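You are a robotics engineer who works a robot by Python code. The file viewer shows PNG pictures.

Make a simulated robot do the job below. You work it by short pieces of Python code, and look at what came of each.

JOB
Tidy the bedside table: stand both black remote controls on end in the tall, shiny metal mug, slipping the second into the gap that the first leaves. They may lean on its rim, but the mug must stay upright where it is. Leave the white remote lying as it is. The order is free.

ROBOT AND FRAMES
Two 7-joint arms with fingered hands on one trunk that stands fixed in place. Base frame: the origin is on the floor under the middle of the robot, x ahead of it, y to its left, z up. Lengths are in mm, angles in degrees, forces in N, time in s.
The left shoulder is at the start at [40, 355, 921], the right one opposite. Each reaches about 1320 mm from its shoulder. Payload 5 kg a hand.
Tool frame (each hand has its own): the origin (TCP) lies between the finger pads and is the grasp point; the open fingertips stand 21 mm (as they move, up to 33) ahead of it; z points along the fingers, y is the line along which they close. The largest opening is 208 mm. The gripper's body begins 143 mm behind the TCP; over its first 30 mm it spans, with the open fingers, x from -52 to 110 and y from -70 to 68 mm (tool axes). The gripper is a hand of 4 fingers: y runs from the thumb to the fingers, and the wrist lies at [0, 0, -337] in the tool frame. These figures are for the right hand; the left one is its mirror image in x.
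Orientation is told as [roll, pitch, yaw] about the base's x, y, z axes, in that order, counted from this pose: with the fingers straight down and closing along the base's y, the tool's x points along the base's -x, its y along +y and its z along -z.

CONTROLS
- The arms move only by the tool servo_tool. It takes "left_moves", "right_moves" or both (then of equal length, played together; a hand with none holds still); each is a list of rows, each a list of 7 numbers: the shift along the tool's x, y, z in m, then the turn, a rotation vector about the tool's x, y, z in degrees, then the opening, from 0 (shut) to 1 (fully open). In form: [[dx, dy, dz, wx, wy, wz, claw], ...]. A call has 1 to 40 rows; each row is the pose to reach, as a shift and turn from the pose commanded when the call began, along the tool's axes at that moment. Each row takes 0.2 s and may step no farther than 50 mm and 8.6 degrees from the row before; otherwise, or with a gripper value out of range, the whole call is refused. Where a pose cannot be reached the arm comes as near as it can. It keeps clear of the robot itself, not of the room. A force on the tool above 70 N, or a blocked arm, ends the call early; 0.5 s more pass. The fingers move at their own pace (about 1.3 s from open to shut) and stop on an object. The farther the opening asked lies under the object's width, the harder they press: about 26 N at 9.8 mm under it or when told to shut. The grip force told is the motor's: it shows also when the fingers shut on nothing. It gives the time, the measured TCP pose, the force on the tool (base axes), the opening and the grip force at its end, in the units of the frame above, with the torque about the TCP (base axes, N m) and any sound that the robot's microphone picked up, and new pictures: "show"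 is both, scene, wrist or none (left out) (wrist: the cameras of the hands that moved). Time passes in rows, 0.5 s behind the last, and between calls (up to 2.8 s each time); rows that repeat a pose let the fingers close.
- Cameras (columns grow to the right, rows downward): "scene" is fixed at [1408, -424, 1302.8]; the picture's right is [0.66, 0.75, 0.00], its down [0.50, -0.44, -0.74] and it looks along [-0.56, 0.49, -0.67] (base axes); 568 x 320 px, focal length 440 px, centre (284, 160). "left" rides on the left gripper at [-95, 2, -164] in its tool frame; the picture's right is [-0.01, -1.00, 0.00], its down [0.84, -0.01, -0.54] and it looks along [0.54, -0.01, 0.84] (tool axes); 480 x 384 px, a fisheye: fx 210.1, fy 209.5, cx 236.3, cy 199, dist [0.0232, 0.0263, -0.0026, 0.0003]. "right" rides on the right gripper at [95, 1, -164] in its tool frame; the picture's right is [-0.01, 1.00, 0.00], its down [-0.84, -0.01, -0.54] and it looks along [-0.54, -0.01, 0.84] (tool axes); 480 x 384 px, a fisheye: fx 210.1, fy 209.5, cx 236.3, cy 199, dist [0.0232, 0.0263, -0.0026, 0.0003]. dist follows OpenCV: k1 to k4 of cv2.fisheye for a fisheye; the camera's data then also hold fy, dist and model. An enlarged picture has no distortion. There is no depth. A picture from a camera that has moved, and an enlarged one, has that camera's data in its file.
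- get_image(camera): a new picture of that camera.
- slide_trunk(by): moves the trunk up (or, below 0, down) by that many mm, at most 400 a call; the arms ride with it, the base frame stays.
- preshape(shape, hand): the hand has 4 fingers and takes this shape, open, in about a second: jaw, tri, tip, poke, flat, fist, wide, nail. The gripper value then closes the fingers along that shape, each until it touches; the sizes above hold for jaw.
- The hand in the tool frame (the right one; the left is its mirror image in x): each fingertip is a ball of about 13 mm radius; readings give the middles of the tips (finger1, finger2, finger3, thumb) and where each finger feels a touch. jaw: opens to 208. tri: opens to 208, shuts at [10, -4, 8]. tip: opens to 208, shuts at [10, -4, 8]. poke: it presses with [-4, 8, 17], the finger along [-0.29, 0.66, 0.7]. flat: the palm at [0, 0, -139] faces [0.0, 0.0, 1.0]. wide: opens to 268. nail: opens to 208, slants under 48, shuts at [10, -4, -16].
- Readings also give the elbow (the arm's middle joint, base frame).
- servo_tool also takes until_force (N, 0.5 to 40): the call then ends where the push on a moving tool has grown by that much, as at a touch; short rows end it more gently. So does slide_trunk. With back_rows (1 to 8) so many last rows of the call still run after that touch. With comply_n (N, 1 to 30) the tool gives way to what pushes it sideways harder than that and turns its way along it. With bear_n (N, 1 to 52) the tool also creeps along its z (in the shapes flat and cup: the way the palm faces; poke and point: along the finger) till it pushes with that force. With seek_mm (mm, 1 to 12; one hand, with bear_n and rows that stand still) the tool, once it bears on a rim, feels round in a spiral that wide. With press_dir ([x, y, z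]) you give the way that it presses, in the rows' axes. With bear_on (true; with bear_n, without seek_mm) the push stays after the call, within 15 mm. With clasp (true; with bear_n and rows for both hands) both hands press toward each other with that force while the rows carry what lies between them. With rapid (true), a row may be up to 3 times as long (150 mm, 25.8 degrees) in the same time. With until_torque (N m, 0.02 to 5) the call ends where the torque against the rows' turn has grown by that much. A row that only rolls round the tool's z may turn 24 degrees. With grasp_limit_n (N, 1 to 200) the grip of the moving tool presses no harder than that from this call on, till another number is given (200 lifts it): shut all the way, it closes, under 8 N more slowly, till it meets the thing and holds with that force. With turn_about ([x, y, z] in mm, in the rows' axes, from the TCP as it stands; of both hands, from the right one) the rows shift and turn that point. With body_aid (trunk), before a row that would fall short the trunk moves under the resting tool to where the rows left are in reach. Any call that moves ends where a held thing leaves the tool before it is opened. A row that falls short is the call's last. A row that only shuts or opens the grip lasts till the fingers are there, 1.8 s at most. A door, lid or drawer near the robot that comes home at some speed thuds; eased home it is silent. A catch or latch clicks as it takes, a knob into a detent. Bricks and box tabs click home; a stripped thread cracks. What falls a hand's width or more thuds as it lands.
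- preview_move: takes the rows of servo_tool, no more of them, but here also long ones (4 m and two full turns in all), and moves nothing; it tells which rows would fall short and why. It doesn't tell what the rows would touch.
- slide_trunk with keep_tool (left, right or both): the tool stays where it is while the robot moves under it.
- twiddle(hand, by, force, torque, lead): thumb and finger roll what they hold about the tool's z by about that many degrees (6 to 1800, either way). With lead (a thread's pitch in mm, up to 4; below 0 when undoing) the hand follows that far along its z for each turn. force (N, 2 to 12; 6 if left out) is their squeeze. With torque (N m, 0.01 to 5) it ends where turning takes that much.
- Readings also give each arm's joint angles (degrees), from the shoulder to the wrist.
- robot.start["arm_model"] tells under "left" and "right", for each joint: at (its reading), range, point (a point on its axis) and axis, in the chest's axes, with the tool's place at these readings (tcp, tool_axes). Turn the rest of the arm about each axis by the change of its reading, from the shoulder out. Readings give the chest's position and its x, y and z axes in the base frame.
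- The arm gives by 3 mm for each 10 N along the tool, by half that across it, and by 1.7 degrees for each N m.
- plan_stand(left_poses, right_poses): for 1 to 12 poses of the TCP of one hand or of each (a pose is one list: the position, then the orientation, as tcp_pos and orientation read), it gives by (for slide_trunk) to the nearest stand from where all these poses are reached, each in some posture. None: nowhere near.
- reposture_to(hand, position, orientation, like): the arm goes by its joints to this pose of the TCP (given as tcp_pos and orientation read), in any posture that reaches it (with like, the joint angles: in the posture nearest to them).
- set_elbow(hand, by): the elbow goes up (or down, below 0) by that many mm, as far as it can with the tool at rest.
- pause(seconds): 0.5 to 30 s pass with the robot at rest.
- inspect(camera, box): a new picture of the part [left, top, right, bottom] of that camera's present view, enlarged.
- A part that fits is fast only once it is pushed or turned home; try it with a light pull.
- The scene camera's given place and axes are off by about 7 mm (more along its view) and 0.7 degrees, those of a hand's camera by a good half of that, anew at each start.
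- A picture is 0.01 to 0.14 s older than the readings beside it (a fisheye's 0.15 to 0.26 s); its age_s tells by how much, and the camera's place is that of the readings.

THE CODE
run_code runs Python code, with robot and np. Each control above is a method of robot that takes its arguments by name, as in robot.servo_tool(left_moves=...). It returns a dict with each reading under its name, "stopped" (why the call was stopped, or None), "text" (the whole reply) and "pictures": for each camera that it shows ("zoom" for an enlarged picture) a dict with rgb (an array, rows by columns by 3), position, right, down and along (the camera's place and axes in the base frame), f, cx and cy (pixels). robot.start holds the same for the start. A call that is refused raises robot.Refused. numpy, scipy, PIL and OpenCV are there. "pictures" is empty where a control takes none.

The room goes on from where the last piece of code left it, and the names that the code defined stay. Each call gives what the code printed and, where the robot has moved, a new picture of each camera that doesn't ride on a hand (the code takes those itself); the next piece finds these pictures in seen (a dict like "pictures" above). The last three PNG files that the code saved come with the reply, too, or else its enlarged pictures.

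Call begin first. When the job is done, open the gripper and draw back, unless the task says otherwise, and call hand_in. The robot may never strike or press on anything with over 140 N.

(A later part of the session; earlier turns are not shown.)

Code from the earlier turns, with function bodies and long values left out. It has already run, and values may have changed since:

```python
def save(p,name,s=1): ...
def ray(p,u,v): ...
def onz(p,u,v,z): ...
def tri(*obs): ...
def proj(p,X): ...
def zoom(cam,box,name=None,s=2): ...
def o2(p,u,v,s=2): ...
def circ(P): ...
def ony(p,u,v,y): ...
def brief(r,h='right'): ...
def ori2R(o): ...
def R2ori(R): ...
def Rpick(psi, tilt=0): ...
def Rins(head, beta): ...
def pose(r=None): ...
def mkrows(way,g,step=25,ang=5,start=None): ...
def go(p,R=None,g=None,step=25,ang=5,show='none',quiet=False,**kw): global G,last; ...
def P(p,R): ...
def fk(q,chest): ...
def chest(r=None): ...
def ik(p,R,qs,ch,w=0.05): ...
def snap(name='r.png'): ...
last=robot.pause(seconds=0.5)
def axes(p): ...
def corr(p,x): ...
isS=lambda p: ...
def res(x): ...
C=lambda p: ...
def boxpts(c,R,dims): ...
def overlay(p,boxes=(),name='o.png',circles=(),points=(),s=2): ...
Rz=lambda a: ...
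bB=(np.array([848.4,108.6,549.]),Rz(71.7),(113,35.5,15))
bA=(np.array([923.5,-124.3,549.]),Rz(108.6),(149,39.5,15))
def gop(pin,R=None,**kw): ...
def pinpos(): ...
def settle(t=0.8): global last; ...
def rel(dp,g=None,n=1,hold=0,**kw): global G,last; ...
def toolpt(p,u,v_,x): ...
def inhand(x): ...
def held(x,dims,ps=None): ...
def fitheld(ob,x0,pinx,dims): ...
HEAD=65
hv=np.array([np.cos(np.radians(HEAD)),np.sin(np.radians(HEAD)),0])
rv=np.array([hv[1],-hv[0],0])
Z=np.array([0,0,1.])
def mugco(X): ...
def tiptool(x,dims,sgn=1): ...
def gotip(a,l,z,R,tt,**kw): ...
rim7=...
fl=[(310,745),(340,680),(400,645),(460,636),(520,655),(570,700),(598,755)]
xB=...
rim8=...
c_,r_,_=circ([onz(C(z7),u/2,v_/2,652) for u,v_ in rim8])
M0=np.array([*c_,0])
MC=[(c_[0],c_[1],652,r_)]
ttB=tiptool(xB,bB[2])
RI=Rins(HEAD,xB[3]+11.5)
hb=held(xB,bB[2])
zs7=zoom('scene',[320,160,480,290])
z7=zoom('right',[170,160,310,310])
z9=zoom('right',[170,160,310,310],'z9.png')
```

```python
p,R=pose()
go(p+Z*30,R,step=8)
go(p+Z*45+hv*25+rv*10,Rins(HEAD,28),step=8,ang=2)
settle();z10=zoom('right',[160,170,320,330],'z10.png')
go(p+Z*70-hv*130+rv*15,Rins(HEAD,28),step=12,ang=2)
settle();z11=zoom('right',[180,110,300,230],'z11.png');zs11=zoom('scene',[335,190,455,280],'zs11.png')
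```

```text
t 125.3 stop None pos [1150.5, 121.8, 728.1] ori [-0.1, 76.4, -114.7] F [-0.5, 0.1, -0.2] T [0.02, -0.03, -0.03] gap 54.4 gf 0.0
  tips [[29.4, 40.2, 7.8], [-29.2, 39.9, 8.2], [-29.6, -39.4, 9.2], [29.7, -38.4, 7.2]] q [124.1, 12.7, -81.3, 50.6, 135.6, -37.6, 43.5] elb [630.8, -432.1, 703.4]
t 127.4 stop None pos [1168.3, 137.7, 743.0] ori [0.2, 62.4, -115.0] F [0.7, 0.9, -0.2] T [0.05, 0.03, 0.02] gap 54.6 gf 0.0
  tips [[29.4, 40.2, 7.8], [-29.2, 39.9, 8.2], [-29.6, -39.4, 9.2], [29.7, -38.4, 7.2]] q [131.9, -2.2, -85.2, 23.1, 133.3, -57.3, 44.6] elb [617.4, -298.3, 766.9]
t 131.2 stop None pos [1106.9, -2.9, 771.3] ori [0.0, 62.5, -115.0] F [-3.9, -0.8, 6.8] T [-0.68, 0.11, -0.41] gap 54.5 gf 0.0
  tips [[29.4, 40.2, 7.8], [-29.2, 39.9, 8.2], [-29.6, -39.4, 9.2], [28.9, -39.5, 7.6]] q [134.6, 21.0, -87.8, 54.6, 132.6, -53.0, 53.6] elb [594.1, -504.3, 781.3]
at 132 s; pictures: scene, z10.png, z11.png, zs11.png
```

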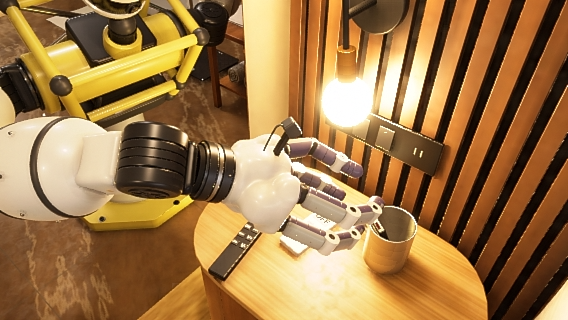

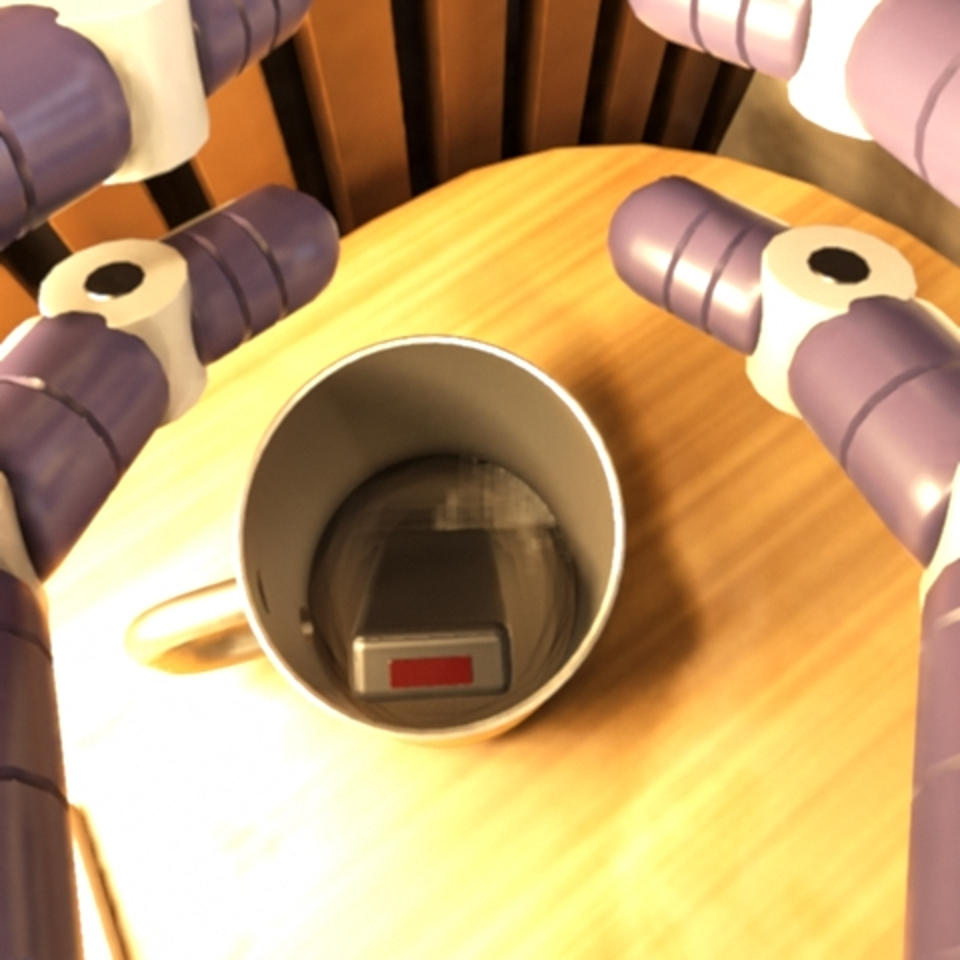

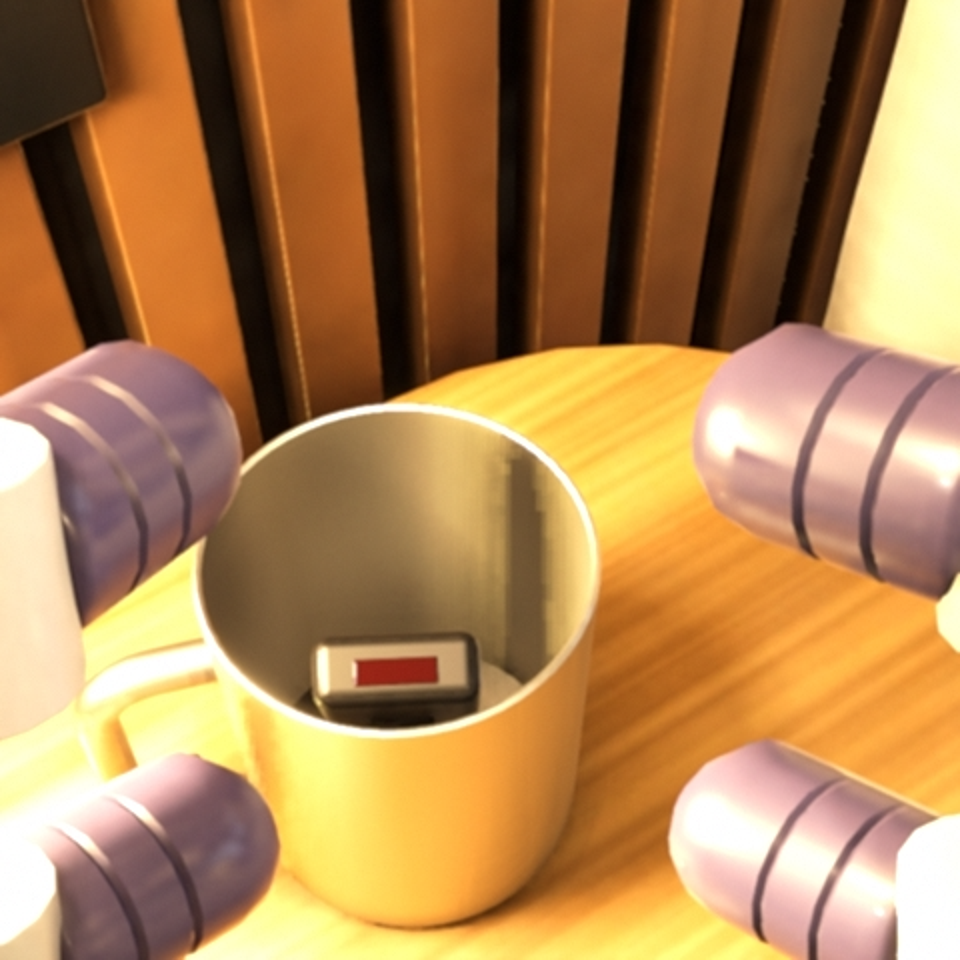

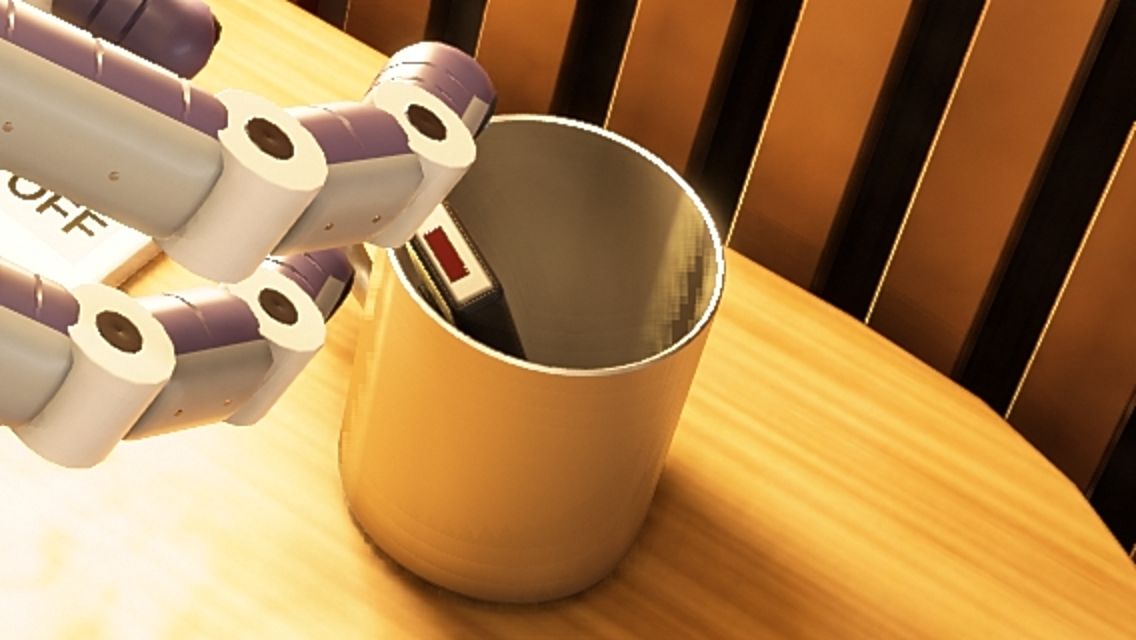

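```python
X,e=tri(o2(C(z9),474,672),o2(C(z10),431,671),o2(C(z11),397,671),o2(C(zs11),446,253));print('top',mugco(X),e)
rim10=[(240,540),(258,450),(320,375),(430,340),(520,360),(590,425),(621,530),(595,630),(520,708),(430,737),(340,715),(270,645)]
rim9=[(208,540),(225,455),(330,347),(470,308),(600,342),(700,425),(733,530),(705,650),(610,735),(480,765),(350,742),(250,665)]
rim11=[(198,570),(240,478),(320,423),(410,408),(510,435),(575,495),(597,565),(570,650),(490,716),(400,734),(300,715),(225,655)]
for p_,L in((z9,rim9),(z10,rim10),(z11,rim11)):
    for z in (648,652): 
        c_,r_,_=circ([onz(C(p_),u/2,v_/2,z) for u,v_ in L]);print(z,mugco([*c_,z]),r_)
fl10=[(310,590),(325,520),(375,472),(440,455),(510,473),(558,520),(578,590)]
for z in (545,548):
    c_,r_,_=circ([onz(C(z10),u/2,v_/2,z) for u,v_ in fl10]);print('floor',mugco([*c_,z]),r_)
    print('foot',mugco(onz(C(z10),378/2,531/2,z+5)),mugco(onz(C(z10),487/2,531/2,z+5)))
```

```text
top [-31.09   1.01 658.78] [np.float64(2.120360972661282), np.float64(0.6813181427376052), np.float64(0.947529032863295), np.float64(1.377167428607899)]
648 [  2.58   1.42 648.  ] 46.0336957320923
652 [  0.08   1.46 652.  ] 45.040134560985656
648 [  2.73  -0.33 648.  ] 45.580140933112574
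652 [  1.89  -0.17 652.  ] 44.88135164977229
648 [  6.32  -0.35 648.  ] 45.82660678507373
652 [  3.39  -0.11 652.  ] 45.18950620825626
floor [  2.47  -0.61 545.  ] 43.694516127015554
foot [ 19.78 -21.24 550.  ] [ 19.    14.49 550.  ]
floor [  2.02  -0.51 548.  ] 43.33430664953803
foot [ 19.18 -20.97 553.  ] [ 18.4   14.46 553.  ]
at 132 s; pictures: none, as the robot has not moved
```

```python
M0=M0+hv*2;MC=[(M0[0],M0[1],652,45.1)]
dA=bA[1][:,0];PgA=bA[0]+dA*(74.5-28.5);RA=Rpick(108.6-180,2)
go([1030,-70,750],Rins(65,38),g=0.30,step=15,ang=3)
go([950,-85,690],Rins(75,68),step=15,ang=3)
gop([PgA[0],PgA[1],610],RA,step=12,ang=3)
settle();brief(last);print(pinpos(),PgA)
z12=zoom('right',[165,150,315,300]);overlay(z12,[bA],'o1.png')
zs12=zoom('scene',[190,180,340,290]);overlay(zs12,[bA],'o2.png')
```

```text
t 134.5 stop None pos [1032.0, -71.0, 749.1] ori [0.2, 51.6, -114.5] F [0.0, 0.2, -0.3] T [0.02, 0.01, 0.03] gap 62.2 gf 0.0
  tips [[29.1, 44.4, 8.1], [-29.0, 43.6, 9.2], [-29.0, -43.7, 8.6], [28.7, -42.0, 7.5]] q [140.8, 29.1, -93.5, 67.3, 129.6, -59.4, 61.3] elb [554.5, -570.3, 818.9]
t 137.1 stop None pos [948.4, -84.3, 692.0] ori [0.0, 22.1, -105.1] F [0.1, -0.5, 0.6] T [-0.02, -0.02, 0.02] gap 62.2 gf 0.0
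  tips [[29.1, 44.4, 8.1], [-29.0, 43.6, 9.2], [-29.0, -43.7, 8.6], [28.7, -42.0, 7.5]] q [147.5, 18.9, -101.5, 60.9, 128.1, -84.8, 58.1] elb [553.8, -487.2, 877.3]
t 141.1 stop None pos [898.8, -52.2, 618.5] ori [-0.1, 2.0, -71.6] F [-0.1, 0.1, -0.4] T [0.0, -0.04, 0.02] gap 62.7 gf 0.0
  tips [[29.1, 44.4, 8.1], [-29.0, 43.6, 9.2], [-29.0, -43.7, 8.6], [28.7, -42.0, 7.5]] q [146.5, 8.5, -103.6, 59.4, 121.6, -96.9, 31.2] elb [577.0, -395.8, 870.8]
t 141.9 stop None pos [898.9, -52.1, 618.8] ori [-0.1, 2.0, -71.6] F [0.3, 0.1, -0.8] T [0.01, -0.02, 0.0] gap 62.7 gf 0.2
  tips [[29.1, 44.4, 8.1], [-29.0, 43.6, 9.2], [-29.0, -43.7, 8.6], [28.7, -42.0, 7.5]] q [146.5, 8.5, -103.6, 59.3, 121.6, -96.9, 31.2] elb [577.0, -395.8, 870.8]
[907.95 -79.34 609.79] [908.83 -80.7  549.  ]
at 142 s; pictures: scene, o1.png, o2.png
```

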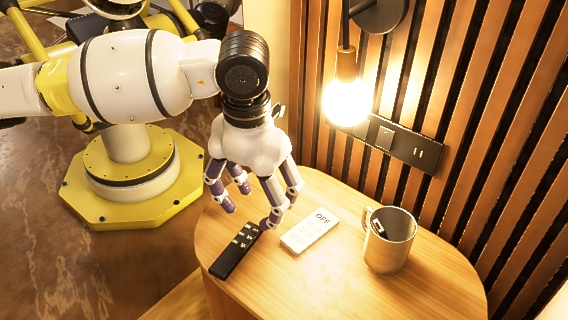

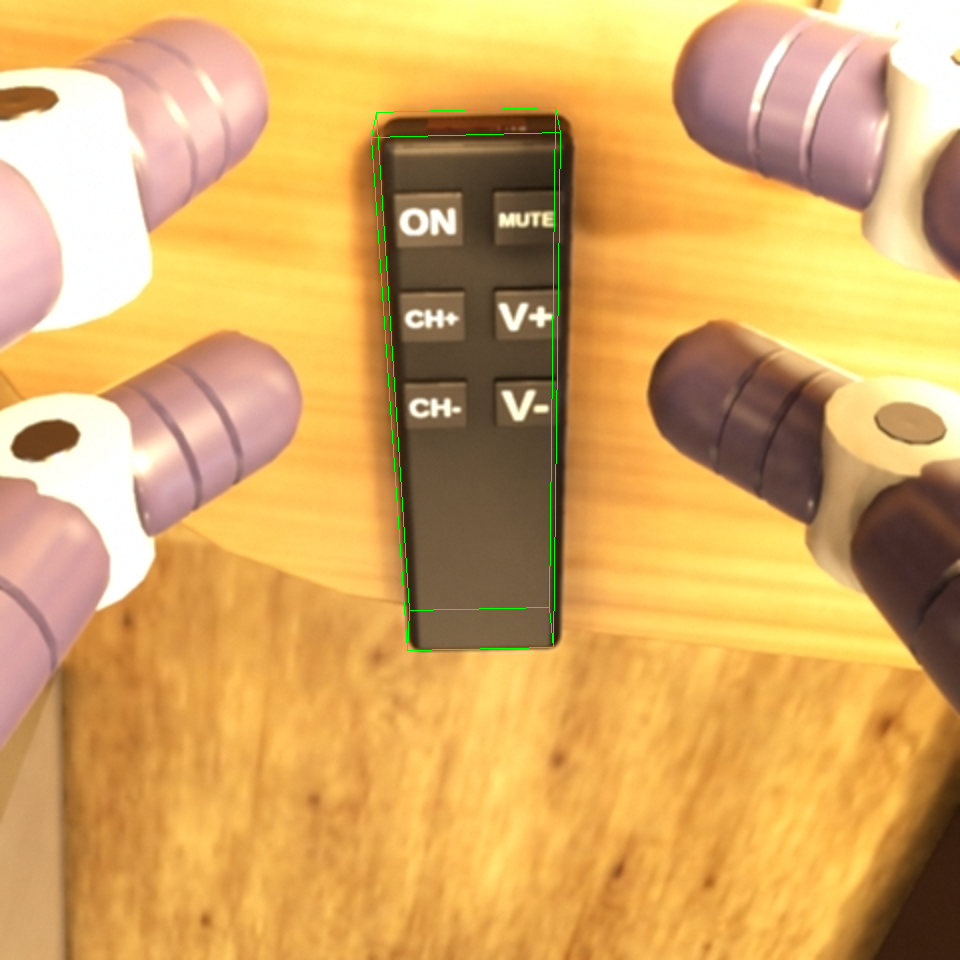

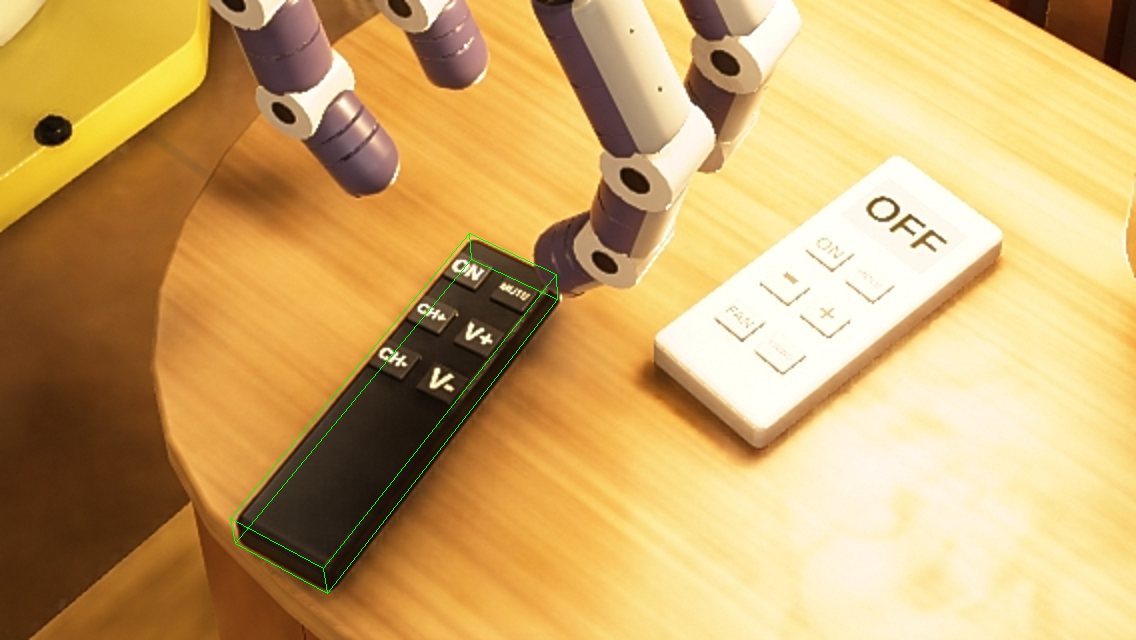

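```python
latA=np.array([dA[1],-dA[0],0]);bA=(bA[0]+latA*1.2-dA*0.5,bA[1],(148,40.5,15));PgA=bA[0]+dA*46
gop([PgA[0],PgA[1],568],RA,step=6); settle(); print(pinpos())
gop([PgA[0],PgA[1],550],RA,step=2,until_force=3); settle(); print(pinpos(),PgA)
rel([0,0,-1.0],hold=1)
rel([0,0,0],g=0.225,hold=1)
z13=zoom('right',[175,160,305,290]);overlay(z13,[bA],'o1.png')
```

```text
t 144.2 stop None pos [900.8, -55.6, 577.1] ori [0.0, 2.0, -71.0] F [0.1, 0.1, 0.5] T [-0.03, -0.03, 0.0] gap 62.7 gf 0.0
  tips [[29.1, 44.4, 8.1], [-29.0, 43.6, 9.2], [-29.0, -43.7, 8.6], [28.7, -42.0, 7.5]] q [143.6, 9.9, -104.0, 62.9, 119.7, -93.8, 32.1] elb [584.0, -405.7, 856.8]
[910.14 -82.74 567.89]
t 147.4 stop stopped in row 9 (right hand): the force on the tool changed by as much as was asked; the commanded pose now lies on the row's line, as far along as the tool got pos [901.6, -54.9, 565.5] ori [-0.1, 1.8, -71.6] F [0.4, -0.4, 1.3] T [-0.03, -0.02, 0.0] gap 62.8 gf 0.0
  tips [[29.1, 44.4, 8.1], [-28.9, 44.5, 7.5], [-29.7, -43.8, 8.1], [28.7, -42.0, 7.5]] q [142.8, 10.1, -103.9, 63.7, 119.0, -93.1, 33.0] elb [586.6, -407.7, 851.7]
   {'right_touch': [None, [-36.6, 43.4, 24.4], None, None]}
[910.53 -82.14 556.49] [910.12 -80.79 549.  ]
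t 148.6 stop None pos [901.6, -54.8, 565.4] ori [0.0, 1.8, -71.7] F [0.3, -0.2, 2.4] T [-0.06, -0.07, -0.01] gap 63.1 gf 0.2
  tips [[29.1, 44.4, 8.1], [-28.9, 44.5, 7.5], [-29.7, -43.8, 8.1], [28.7, -42.0, 7.5]] q [142.8, 10.2, -103.9, 63.8, 118.9, -93.0, 33.1] elb [586.6, -407.7, 851.7]
   {'right_touch': [None, [-36.7, 42.7, 22.9], [-37.4, -43.3, 24.4], None]}
t 150.1 stop None pos [901.5, -54.9, 565.4] ori [-0.1, 1.8, -71.7] F [0.4, 1.0, 2.3] T [-0.06, 0.02, -0.02] gap 46.4 gf 0.0
  tips [[28.9, 35.9, 7.9], [-28.4, 36.4, 8.3], [-29.4, -36.4, 8.4], [28.9, -36.3, 8.1]] q [142.8, 10.1, -103.9, 63.7, 118.9, -93.1, 33.1] elb [585.5, -410.9, 848.3]
   {'right_touch': [None, [-36.8, 35.2, 23.4], [-36.7, -34.8, 23.3], None]}
at 150 s; pictures: scene, o1.png
```

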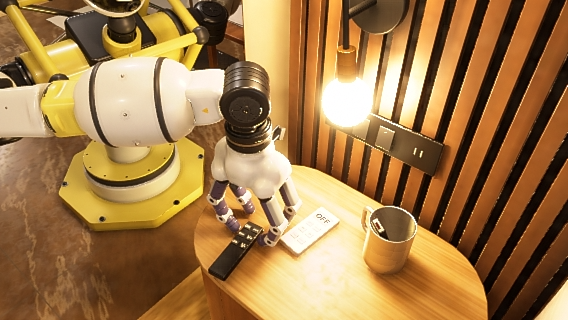

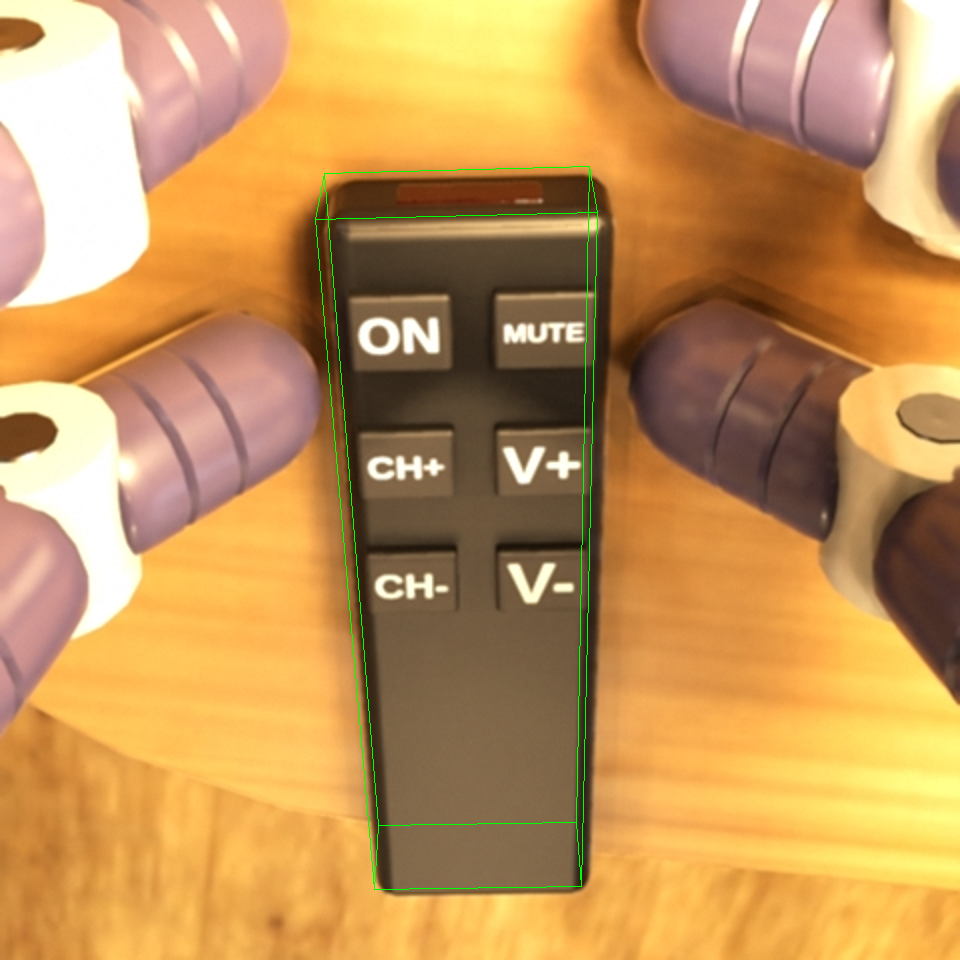

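```python
rel([0,0,0],g=0.14,hold=2)
rel([0,0,0],g=0.06,hold=2)
rel([0,0,15],n=5,hold=2)
z14=zoom('right',[175,160,305,290]);overlay(z14,[],'o1.png')
zs14=zoom('scene',[190,200,310,290]);overlay(zs14,[bA],'o2.png')
```

```text
t 152.0 stop None pos [901.5, -53.6, 566.2] ori [0.0, 1.7, -71.5] F [0.8, 0.0, 6.1] T [-0.15, -0.06, -0.02] gap 28.8 gf 0.0
  tips [[29.1, 26.5, 9.0], [-29.1, 30.3, 10.0], [-28.6, -32.0, 10.2], [29.2, -26.4, 8.7]] q [142.9, 10.1, -104.0, 63.7, 118.8, -93.1, 33.1] elb [586.0, -408.9, 848.6]
   {'right_touch': [None, [-30.9, 22.0, 12.3], [-31.3, -24.4, 14.5], None]}
t 157.6 stop None pos [902.7, -53.4, 564.4] ori [-0.1, 1.8, -71.6] F [0.3, -0.2, 3.1] T [-0.07, -0.07, -0.02] gap 21.7 gf 24.7
  tips [[29.4, 8.3, 3.0], [-29.8, 29.5, 9.6], [-28.8, -30.3, 8.8], [28.9, -11.9, 3.5]] q [142.8, 10.1, -104.0, 63.8, 118.9, -93.1, 33.1] elb [586.1, -408.7, 850.4]
   {'right_touch': [None, [-29.6, 21.7, 9.9], [-30.2, -21.3, 9.6], None]}
t 159.1 stop None pos [901.8, -53.9, 578.0] ori [-0.1, 2.1, -71.6] F [-0.2, 0.1, -1.0] T [0.07, 0.07, 0.03] gap 21.7 gf 24.9
  tips [[29.4, 8.3, 3.0], [-29.8, 29.5, 9.6], [-28.8, -30.3, 8.8], [28.9, -11.9, 3.5]] q [143.2, 9.8, -103.2, 62.6, 119.1, -94.3, 32.7] elb [587.1, -406.8, 854.6]
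   {'right_touch': [None, [-29.1, 20.8, 8.9], [-29.1, -21.4, 8.5], None]}
at 160 s; pictures: scene, o1.png, o2.png
```

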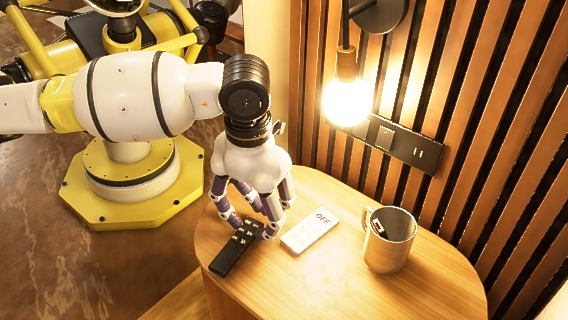

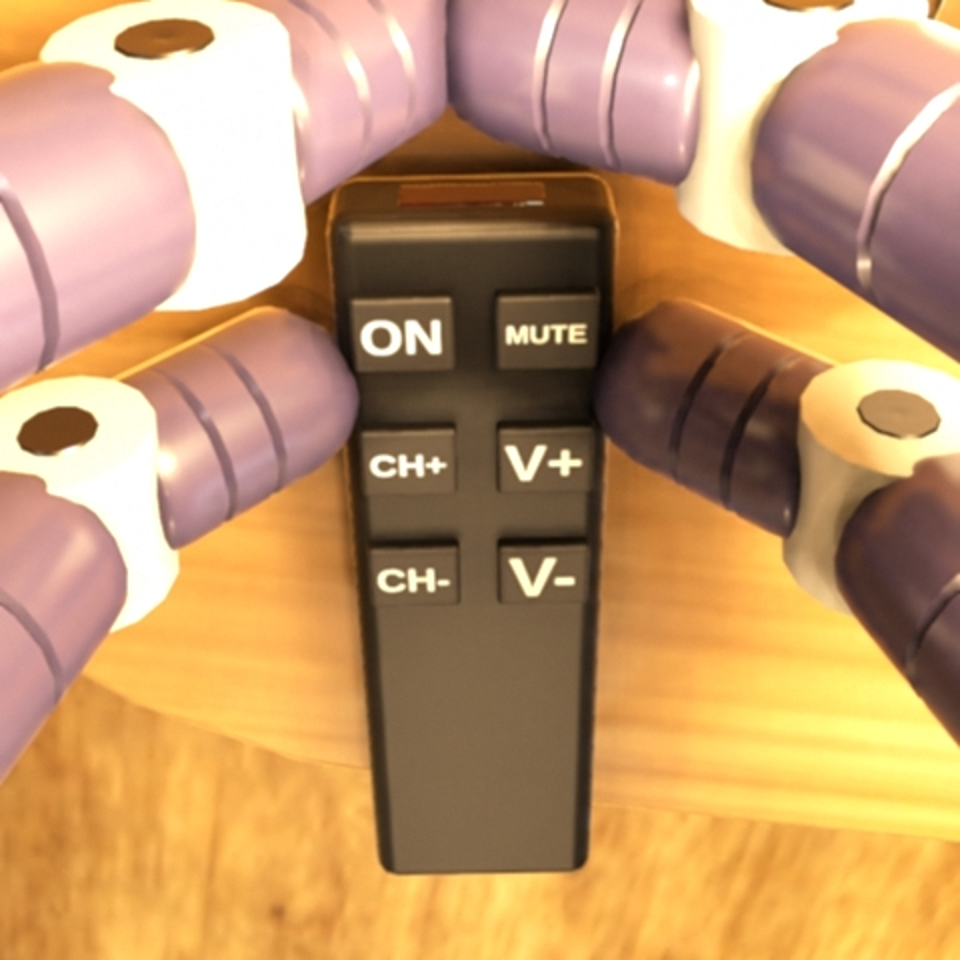

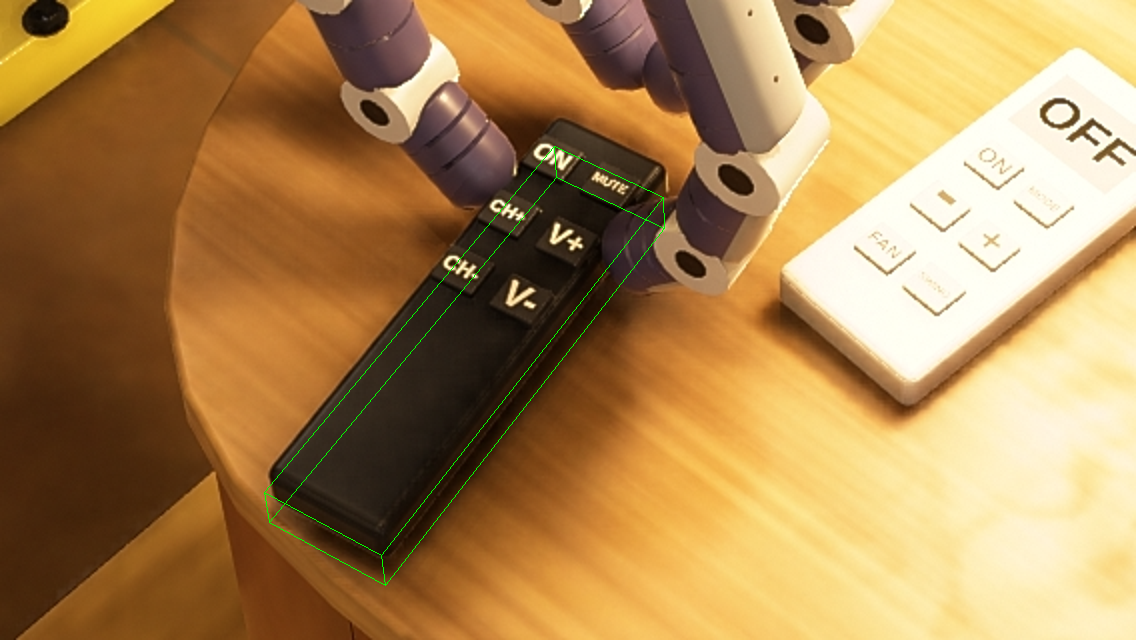

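```python
p,R=pose()
go(p+Z*50,R,step=10)
go([950,-70,700],Rins(78,68),step=12,ang=3)
go([1030,-60,775],Rins(65,35),step=12,ang=3)
go([1100,-15,822],Rins(65,6),step=10,ang=2.5)
settle();brief(last)
z15=zoom('right',[175,160,305,310],'z15.png')
zs15=zoom('scene',[280,140,440,290],'zs15.png')
```

```text
t 163.2 stop None pos [902.4, -53.4, 627.4] ori [-0.1, 2.2, -71.6] F [0.1, 0.0, -1.5] T [0.07, 0.06, -0.02] gap 21.7 gf 24.9
  tips [[29.4, 8.3, 3.0], [-29.8, 29.5, 9.6], [-28.8, -30.3, 8.8], [28.9, -11.9, 3.5]] q [145.0, 8.2, -101.9, 57.9, 120.1, -98.2, 30.9] elb [580.5, -395.2, 875.2]
   {'right_touch': [None, [-29.0, 20.7, 8.7], [-29.1, -21.3, 9.0], None]}
t 166.3 stop None pos [949.8, -68.7, 700.3] ori [0.3, 21.9, -101.9] F [0.0, 0.0, -1.1] T [0.07, 0.0, -0.02] gap 21.7 gf 24.3
  tips [[29.4, 8.3, 3.0], [-29.8, 29.5, 9.6], [-28.8, -30.3, 8.8], [28.9, -11.9, 3.5]] q [146.5, 16.8, -99.3, 57.8, 127.3, -87.1, 55.2] elb [563.6, -467.4, 874.8]
   {'right_touch': [None, [-28.9, 21.6, 9.7], [-29.5, -21.5, 8.7], None]}
t 169.2 stop None pos [1028.2, -59.5, 774.9] ori [-0.4, 54.6, -115.2] F [0.0, 0.6, -0.9] T [-0.02, -0.02, 0.01] gap 21.7 gf 25.2
  tips [[29.4, 8.3, 3.0], [-29.8, 29.5, 9.6], [-28.8, -30.3, 8.8], [28.9, -11.9, 3.5]] q [140.4, 29.4, -91.4, 67.9, 129.6, -57.8, 62.3] elb [551.4, -571.2, 821.2]
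   {'right_touch': [None, [-29.4, 21.0, 9.3], [-28.7, -20.9, 9.0], None]}
t 172.2 stop None pos [1100.4, -16.8, 822.3] ori [0.3, 84.3, -115.0] F [0.3, -0.9, -0.9] T [-0.01, 0.01, 0.02] gap 21.7 gf 25.2
  tips [[29.4, 8.3, 3.0], [-29.8, 29.5, 9.6], [-28.8, -30.3, 8.8], [28.9, -11.9, 3.5]] q [123.5, 28.7, -74.8, 66.8, 136.5, -36.1, 45.3] elb [591.4, -568.6, 698.2]
   {'right_touch': [None, [-29.4, 21.0, 8.8], [-28.9, -21.5, 9.4], None]}
t 173.1 stop None pos [1100.3, -16.5, 822.3] ori [0.5, 84.4, -114.7] F [-0.7, -0.3, -0.8] T [0.02, 0.03, -0.03] gap 21.7 gf 24.6
  tips [[29.4, 8.3, 3.0], [-29.8, 29.5, 9.6], [-28.8, -30.3, 8.8], [28.9, -11.9, 3.5]] q [123.5, 28.7, -74.7, 66.8, 136.6, -36.0, 45.2] elb [588.5, -568.2, 697.4]
   {'right_touch': [None, [-28.9, 21.1, 8.8], [-27.9, -20.7, 9.3], None]}
at 174 s; pictures: scene, z15.png, zs15.png
```

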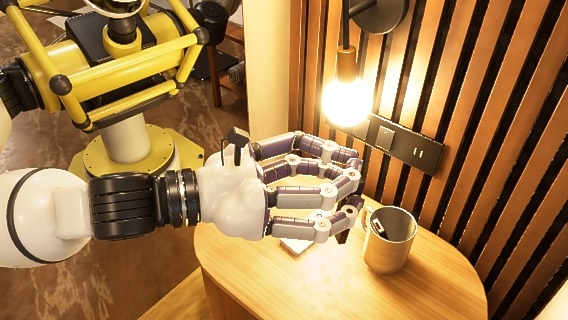

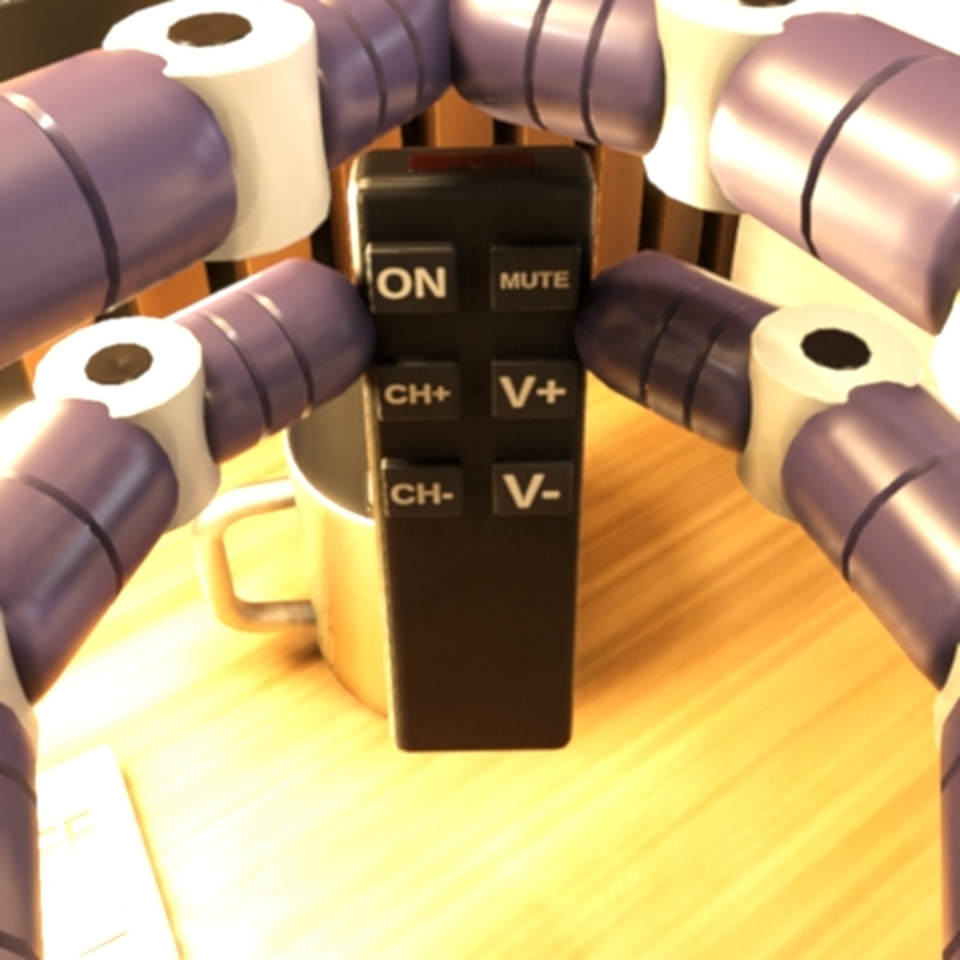

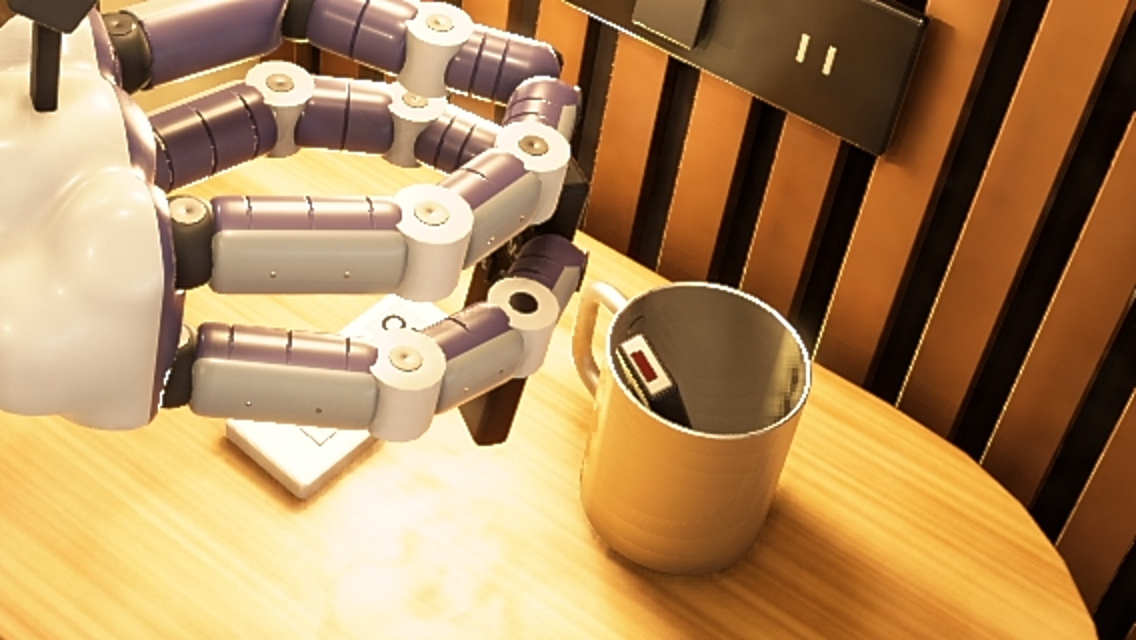

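```python
p,R=pose();print(R.T@(z15['position']-p))
def obsA(z,L,tail):
    X=[[-57.2,-10.6,9.3],[-57.2,10.6,9.3],[-33,-10.6,9.3],[-33,10.6,9.3],[-8.7,-10.6,9.3],[-8.7,10.6,9.3]]
    return [(z,u,v_,x) for (u,v_),x in zip(L,X)]+[(z,*tail,[73.3,0,6.8])]
PIN=np.array([-29,0,9.])
xA=fitheld(obsA(z15,[(411,283),(534,280),(417,394),(532,392),(422,494),(531,492)],(484,749)),np.array([-76,0,14,4,0,0.]),-45,bA[2])
ha=held(xA,bA[2]);print('tip',ha[0]+ha[1][:,0]*74,'axis',ha[1][:,0]@hv,ha[1][:,0]@rv)
overlay(z15,[ha],'o1.png',circles=MC);overlay(zs15,[ha],'o2.png',circles=MC)
```

```text
[  95.68    2.53 -164.69]
fit [-74.12   1.67  11.96  -0.57  -0.1    0.11] 0.4002440135709457 pin in remote [-45.09  -1.59   3.4 ]
tip [1100.64  -20.29  673.8 ] axis -0.10744855687421197 0.002204467134453756
at 174 s; pictures: o1.png, o2.png
```

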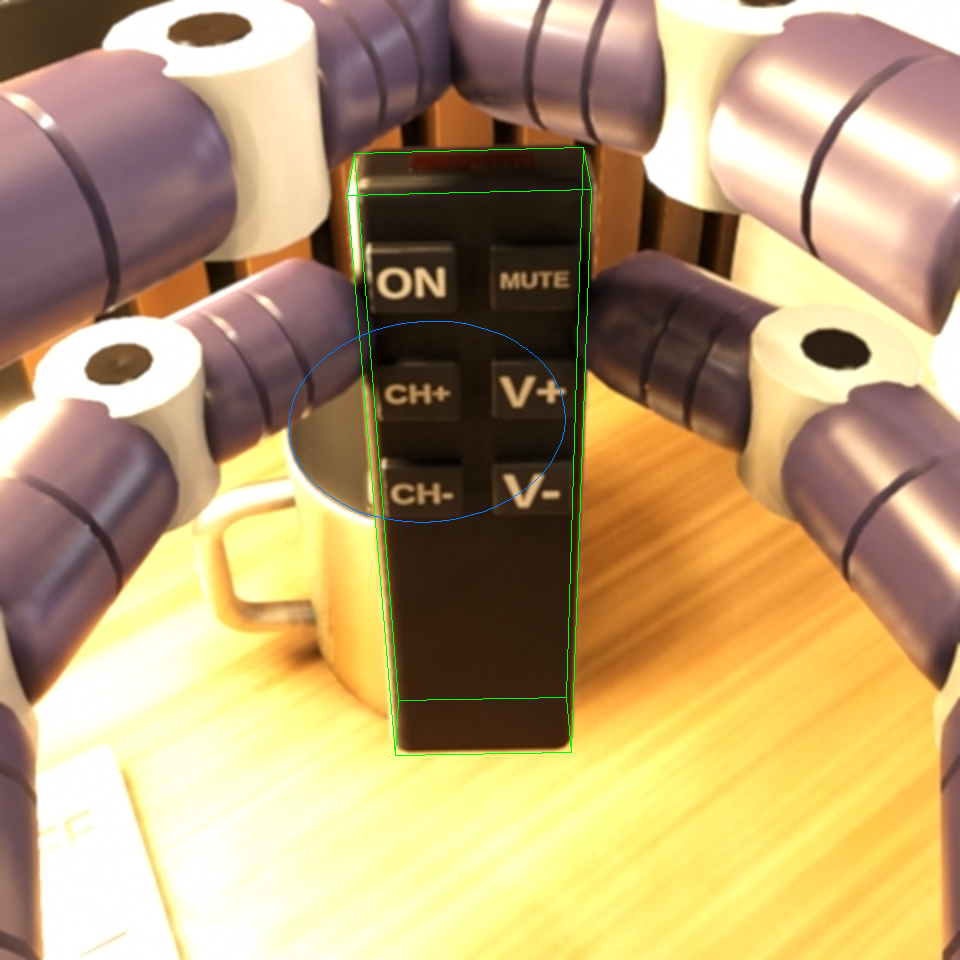

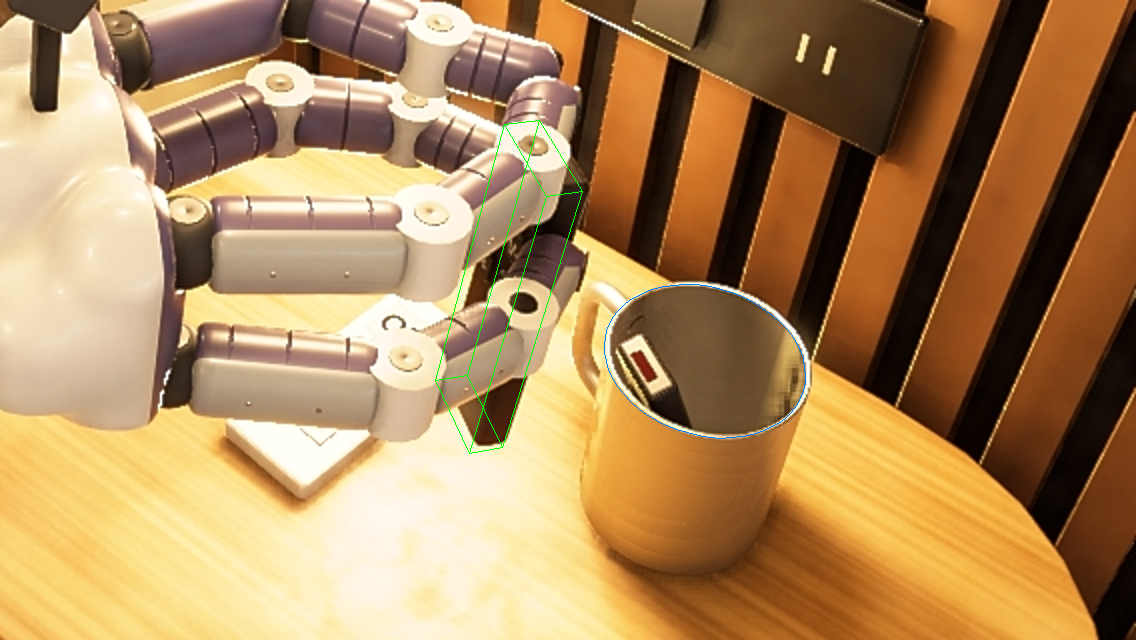

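```python
ttA=tiptool(xA,bA[2]);RI=Rins(HEAD,1.0)
gotip(-100,12,680,RI,ttA,step=6,ang=1.5)
gotip(15,9,679,RI,ttA,step=5,until_force=5)
settle();print('tip',mugco(pose()[0]+pose()[1]@ttA))
z16=zoom('right',[175,180,305,340]);overlay(z16,[held(xA,bA[2])],'o1.png',circles=MC)
zs16=zoom('scene',[330,150,480,290]);overlay(zs16,[held(xA,bA[2])],'o2.png',circles=MC)
```

```text
t 176.9 stop None pos [1101.4, -4.2, 827.2] ori [0.1, 88.7, -114.4] F [-0.6, -0.9, -2.0] T [0.08, -0.03, 0.03] gap 21.7 gf 24.4
  tips [[29.4, 8.3, 3.0], [-29.8, 29.5, 9.6], [-28.8, -30.3, 8.8], [28.9, -11.9, 3.5]] q [120.8, 28.0, -72.1, 67.4, 139.1, -33.2, 41.2] elb [594.8, -564.0, 678.3]
   {'right_touch': [None, [-29.4, 20.5, 8.8], [-29.0, -20.3, 9.3], None]}
t 182.1 stop None pos [1148.5, 99.7, 829.8] ori [6.9, 89.2, -108.2] F [0.0, 0.3, 0.0] T [-0.05, 0.06, -0.02] gap 21.7 gf 25.2
  tips [[29.4, 8.3, 3.0], [-29.8, 29.5, 9.6], [-28.8, -30.3, 8.8], [28.9, -11.9, 3.5]] q [120.8, 14.5, -71.2, 52.8, 138.1, -32.9, 37.7] elb [628.8, -450.6, 689.8]
   {'right_touch': [None, [-29.0, 20.5, 9.5], [-29.0, -20.5, 8.6], None]}
tip [ 15.2   10.58 681.27]
at 184 s; pictures: scene, o1.png, o2.png
```

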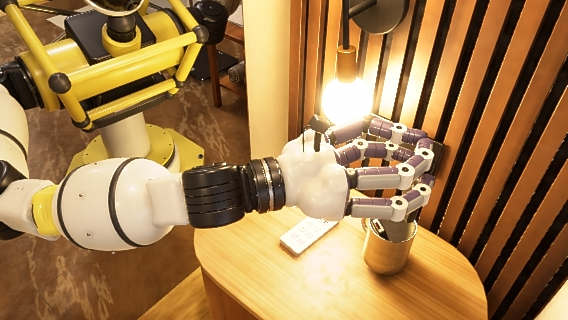

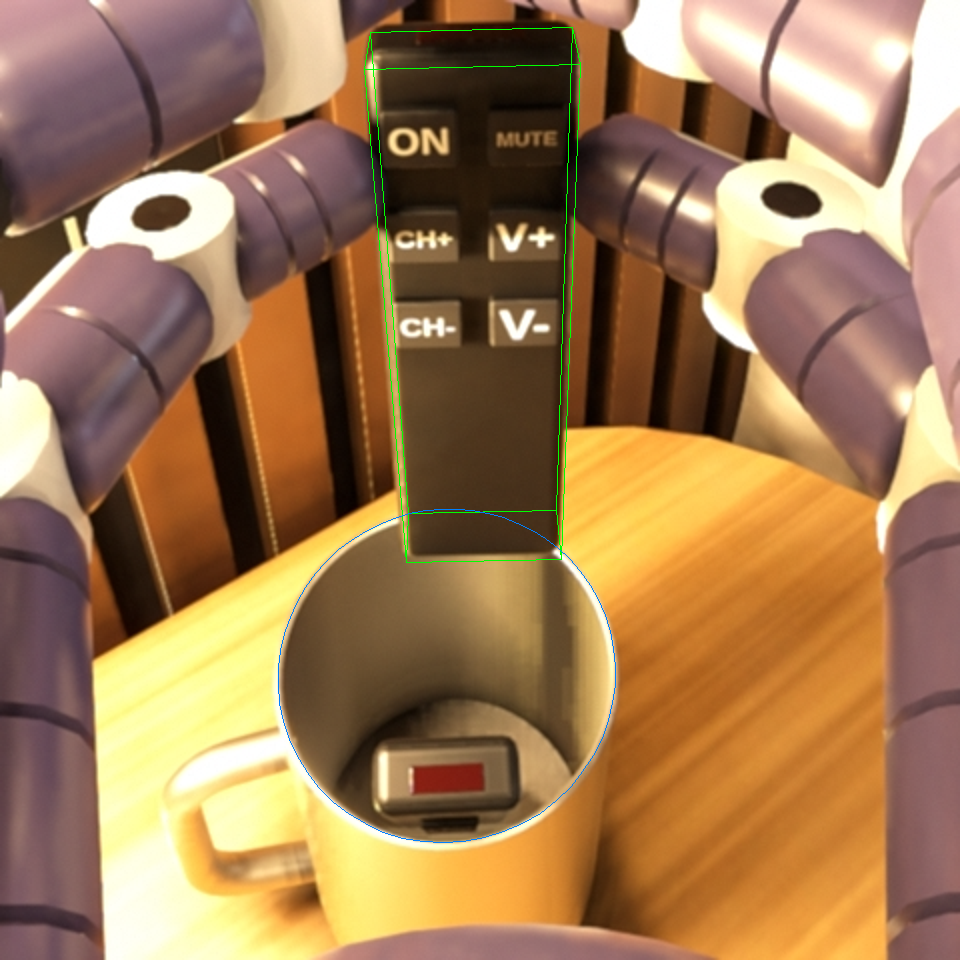

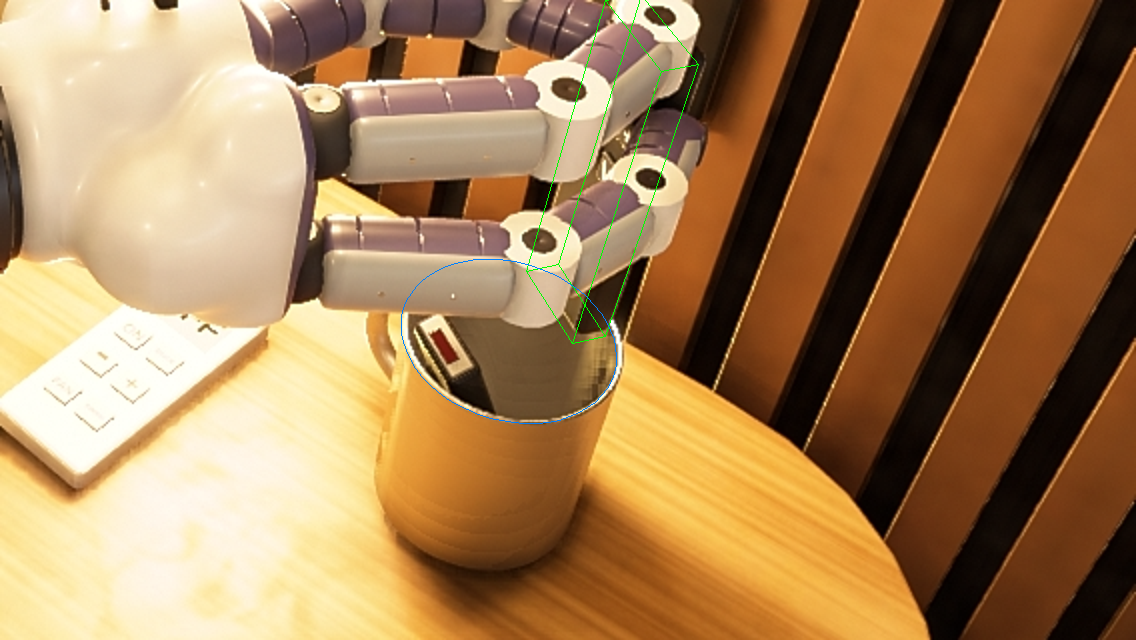

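```python
gotip(16,5,640,RI,ttA,step=4,until_force=3)
gotip(20,0,596,RI,ttA,step=3,until_force=3)
settle();print('tip',mugco(pose()[0]+pose()[1]@ttA))
z17=zoom('right',[175,160,305,320]);overlay(z17,[held(xA,bA[2])],'o1.png',circles=MC)
zs17=zoom('scene',[330,160,480,290]);overlay(zs17,[held(xA,bA[2])],'o2.png',circles=MC)
```

```text
t 188.5 stop None pos [1145.3, 103.7, 788.5] ori [1.1, 88.8, -114.0] F [-0.8, 0.1, -0.8] T [0.01, 0.06, 0.03] gap 21.7 gf 24.7
  tips [[29.4, 8.3, 3.0], [-29.8, 29.5, 9.6], [-28.8, -30.3, 8.8], [28.9, -11.9, 3.5]] q [117.7, 15.3, -70.5, 55.4, 136.7, -31.8, 36.9] elb [629.6, -455.5, 660.9]
   {'right_touch': [None, [-28.6, 20.7, 9.0], [-29.4, -20.9, 8.0], None]}
t 192.1 stop None pos [1140.6, 108.1, 743.5] ori [1.2, 88.9, -113.8] F [0.3, 0.4, -0.3] T [-0.02, -0.05, 0.0] gap 21.7 gf 24.7
  tips [[29.4, 8.3, 3.0], [-29.8, 29.5, 9.6], [-28.8, -30.3, 8.8], [28.9, -11.9, 3.5]] q [115.1, 16.4, -70.9, 58.6, 136.6, -29.3, 35.5] elb [627.2, -465.6, 632.3]
   {'right_touch': [None, [-29.5, 20.8, 8.7], [-29.3, -20.7, 8.8], None]}
tip [ 17.65  -0.09 594.67]
at 194 s; pictures: scene, o1.png, o2.png
```

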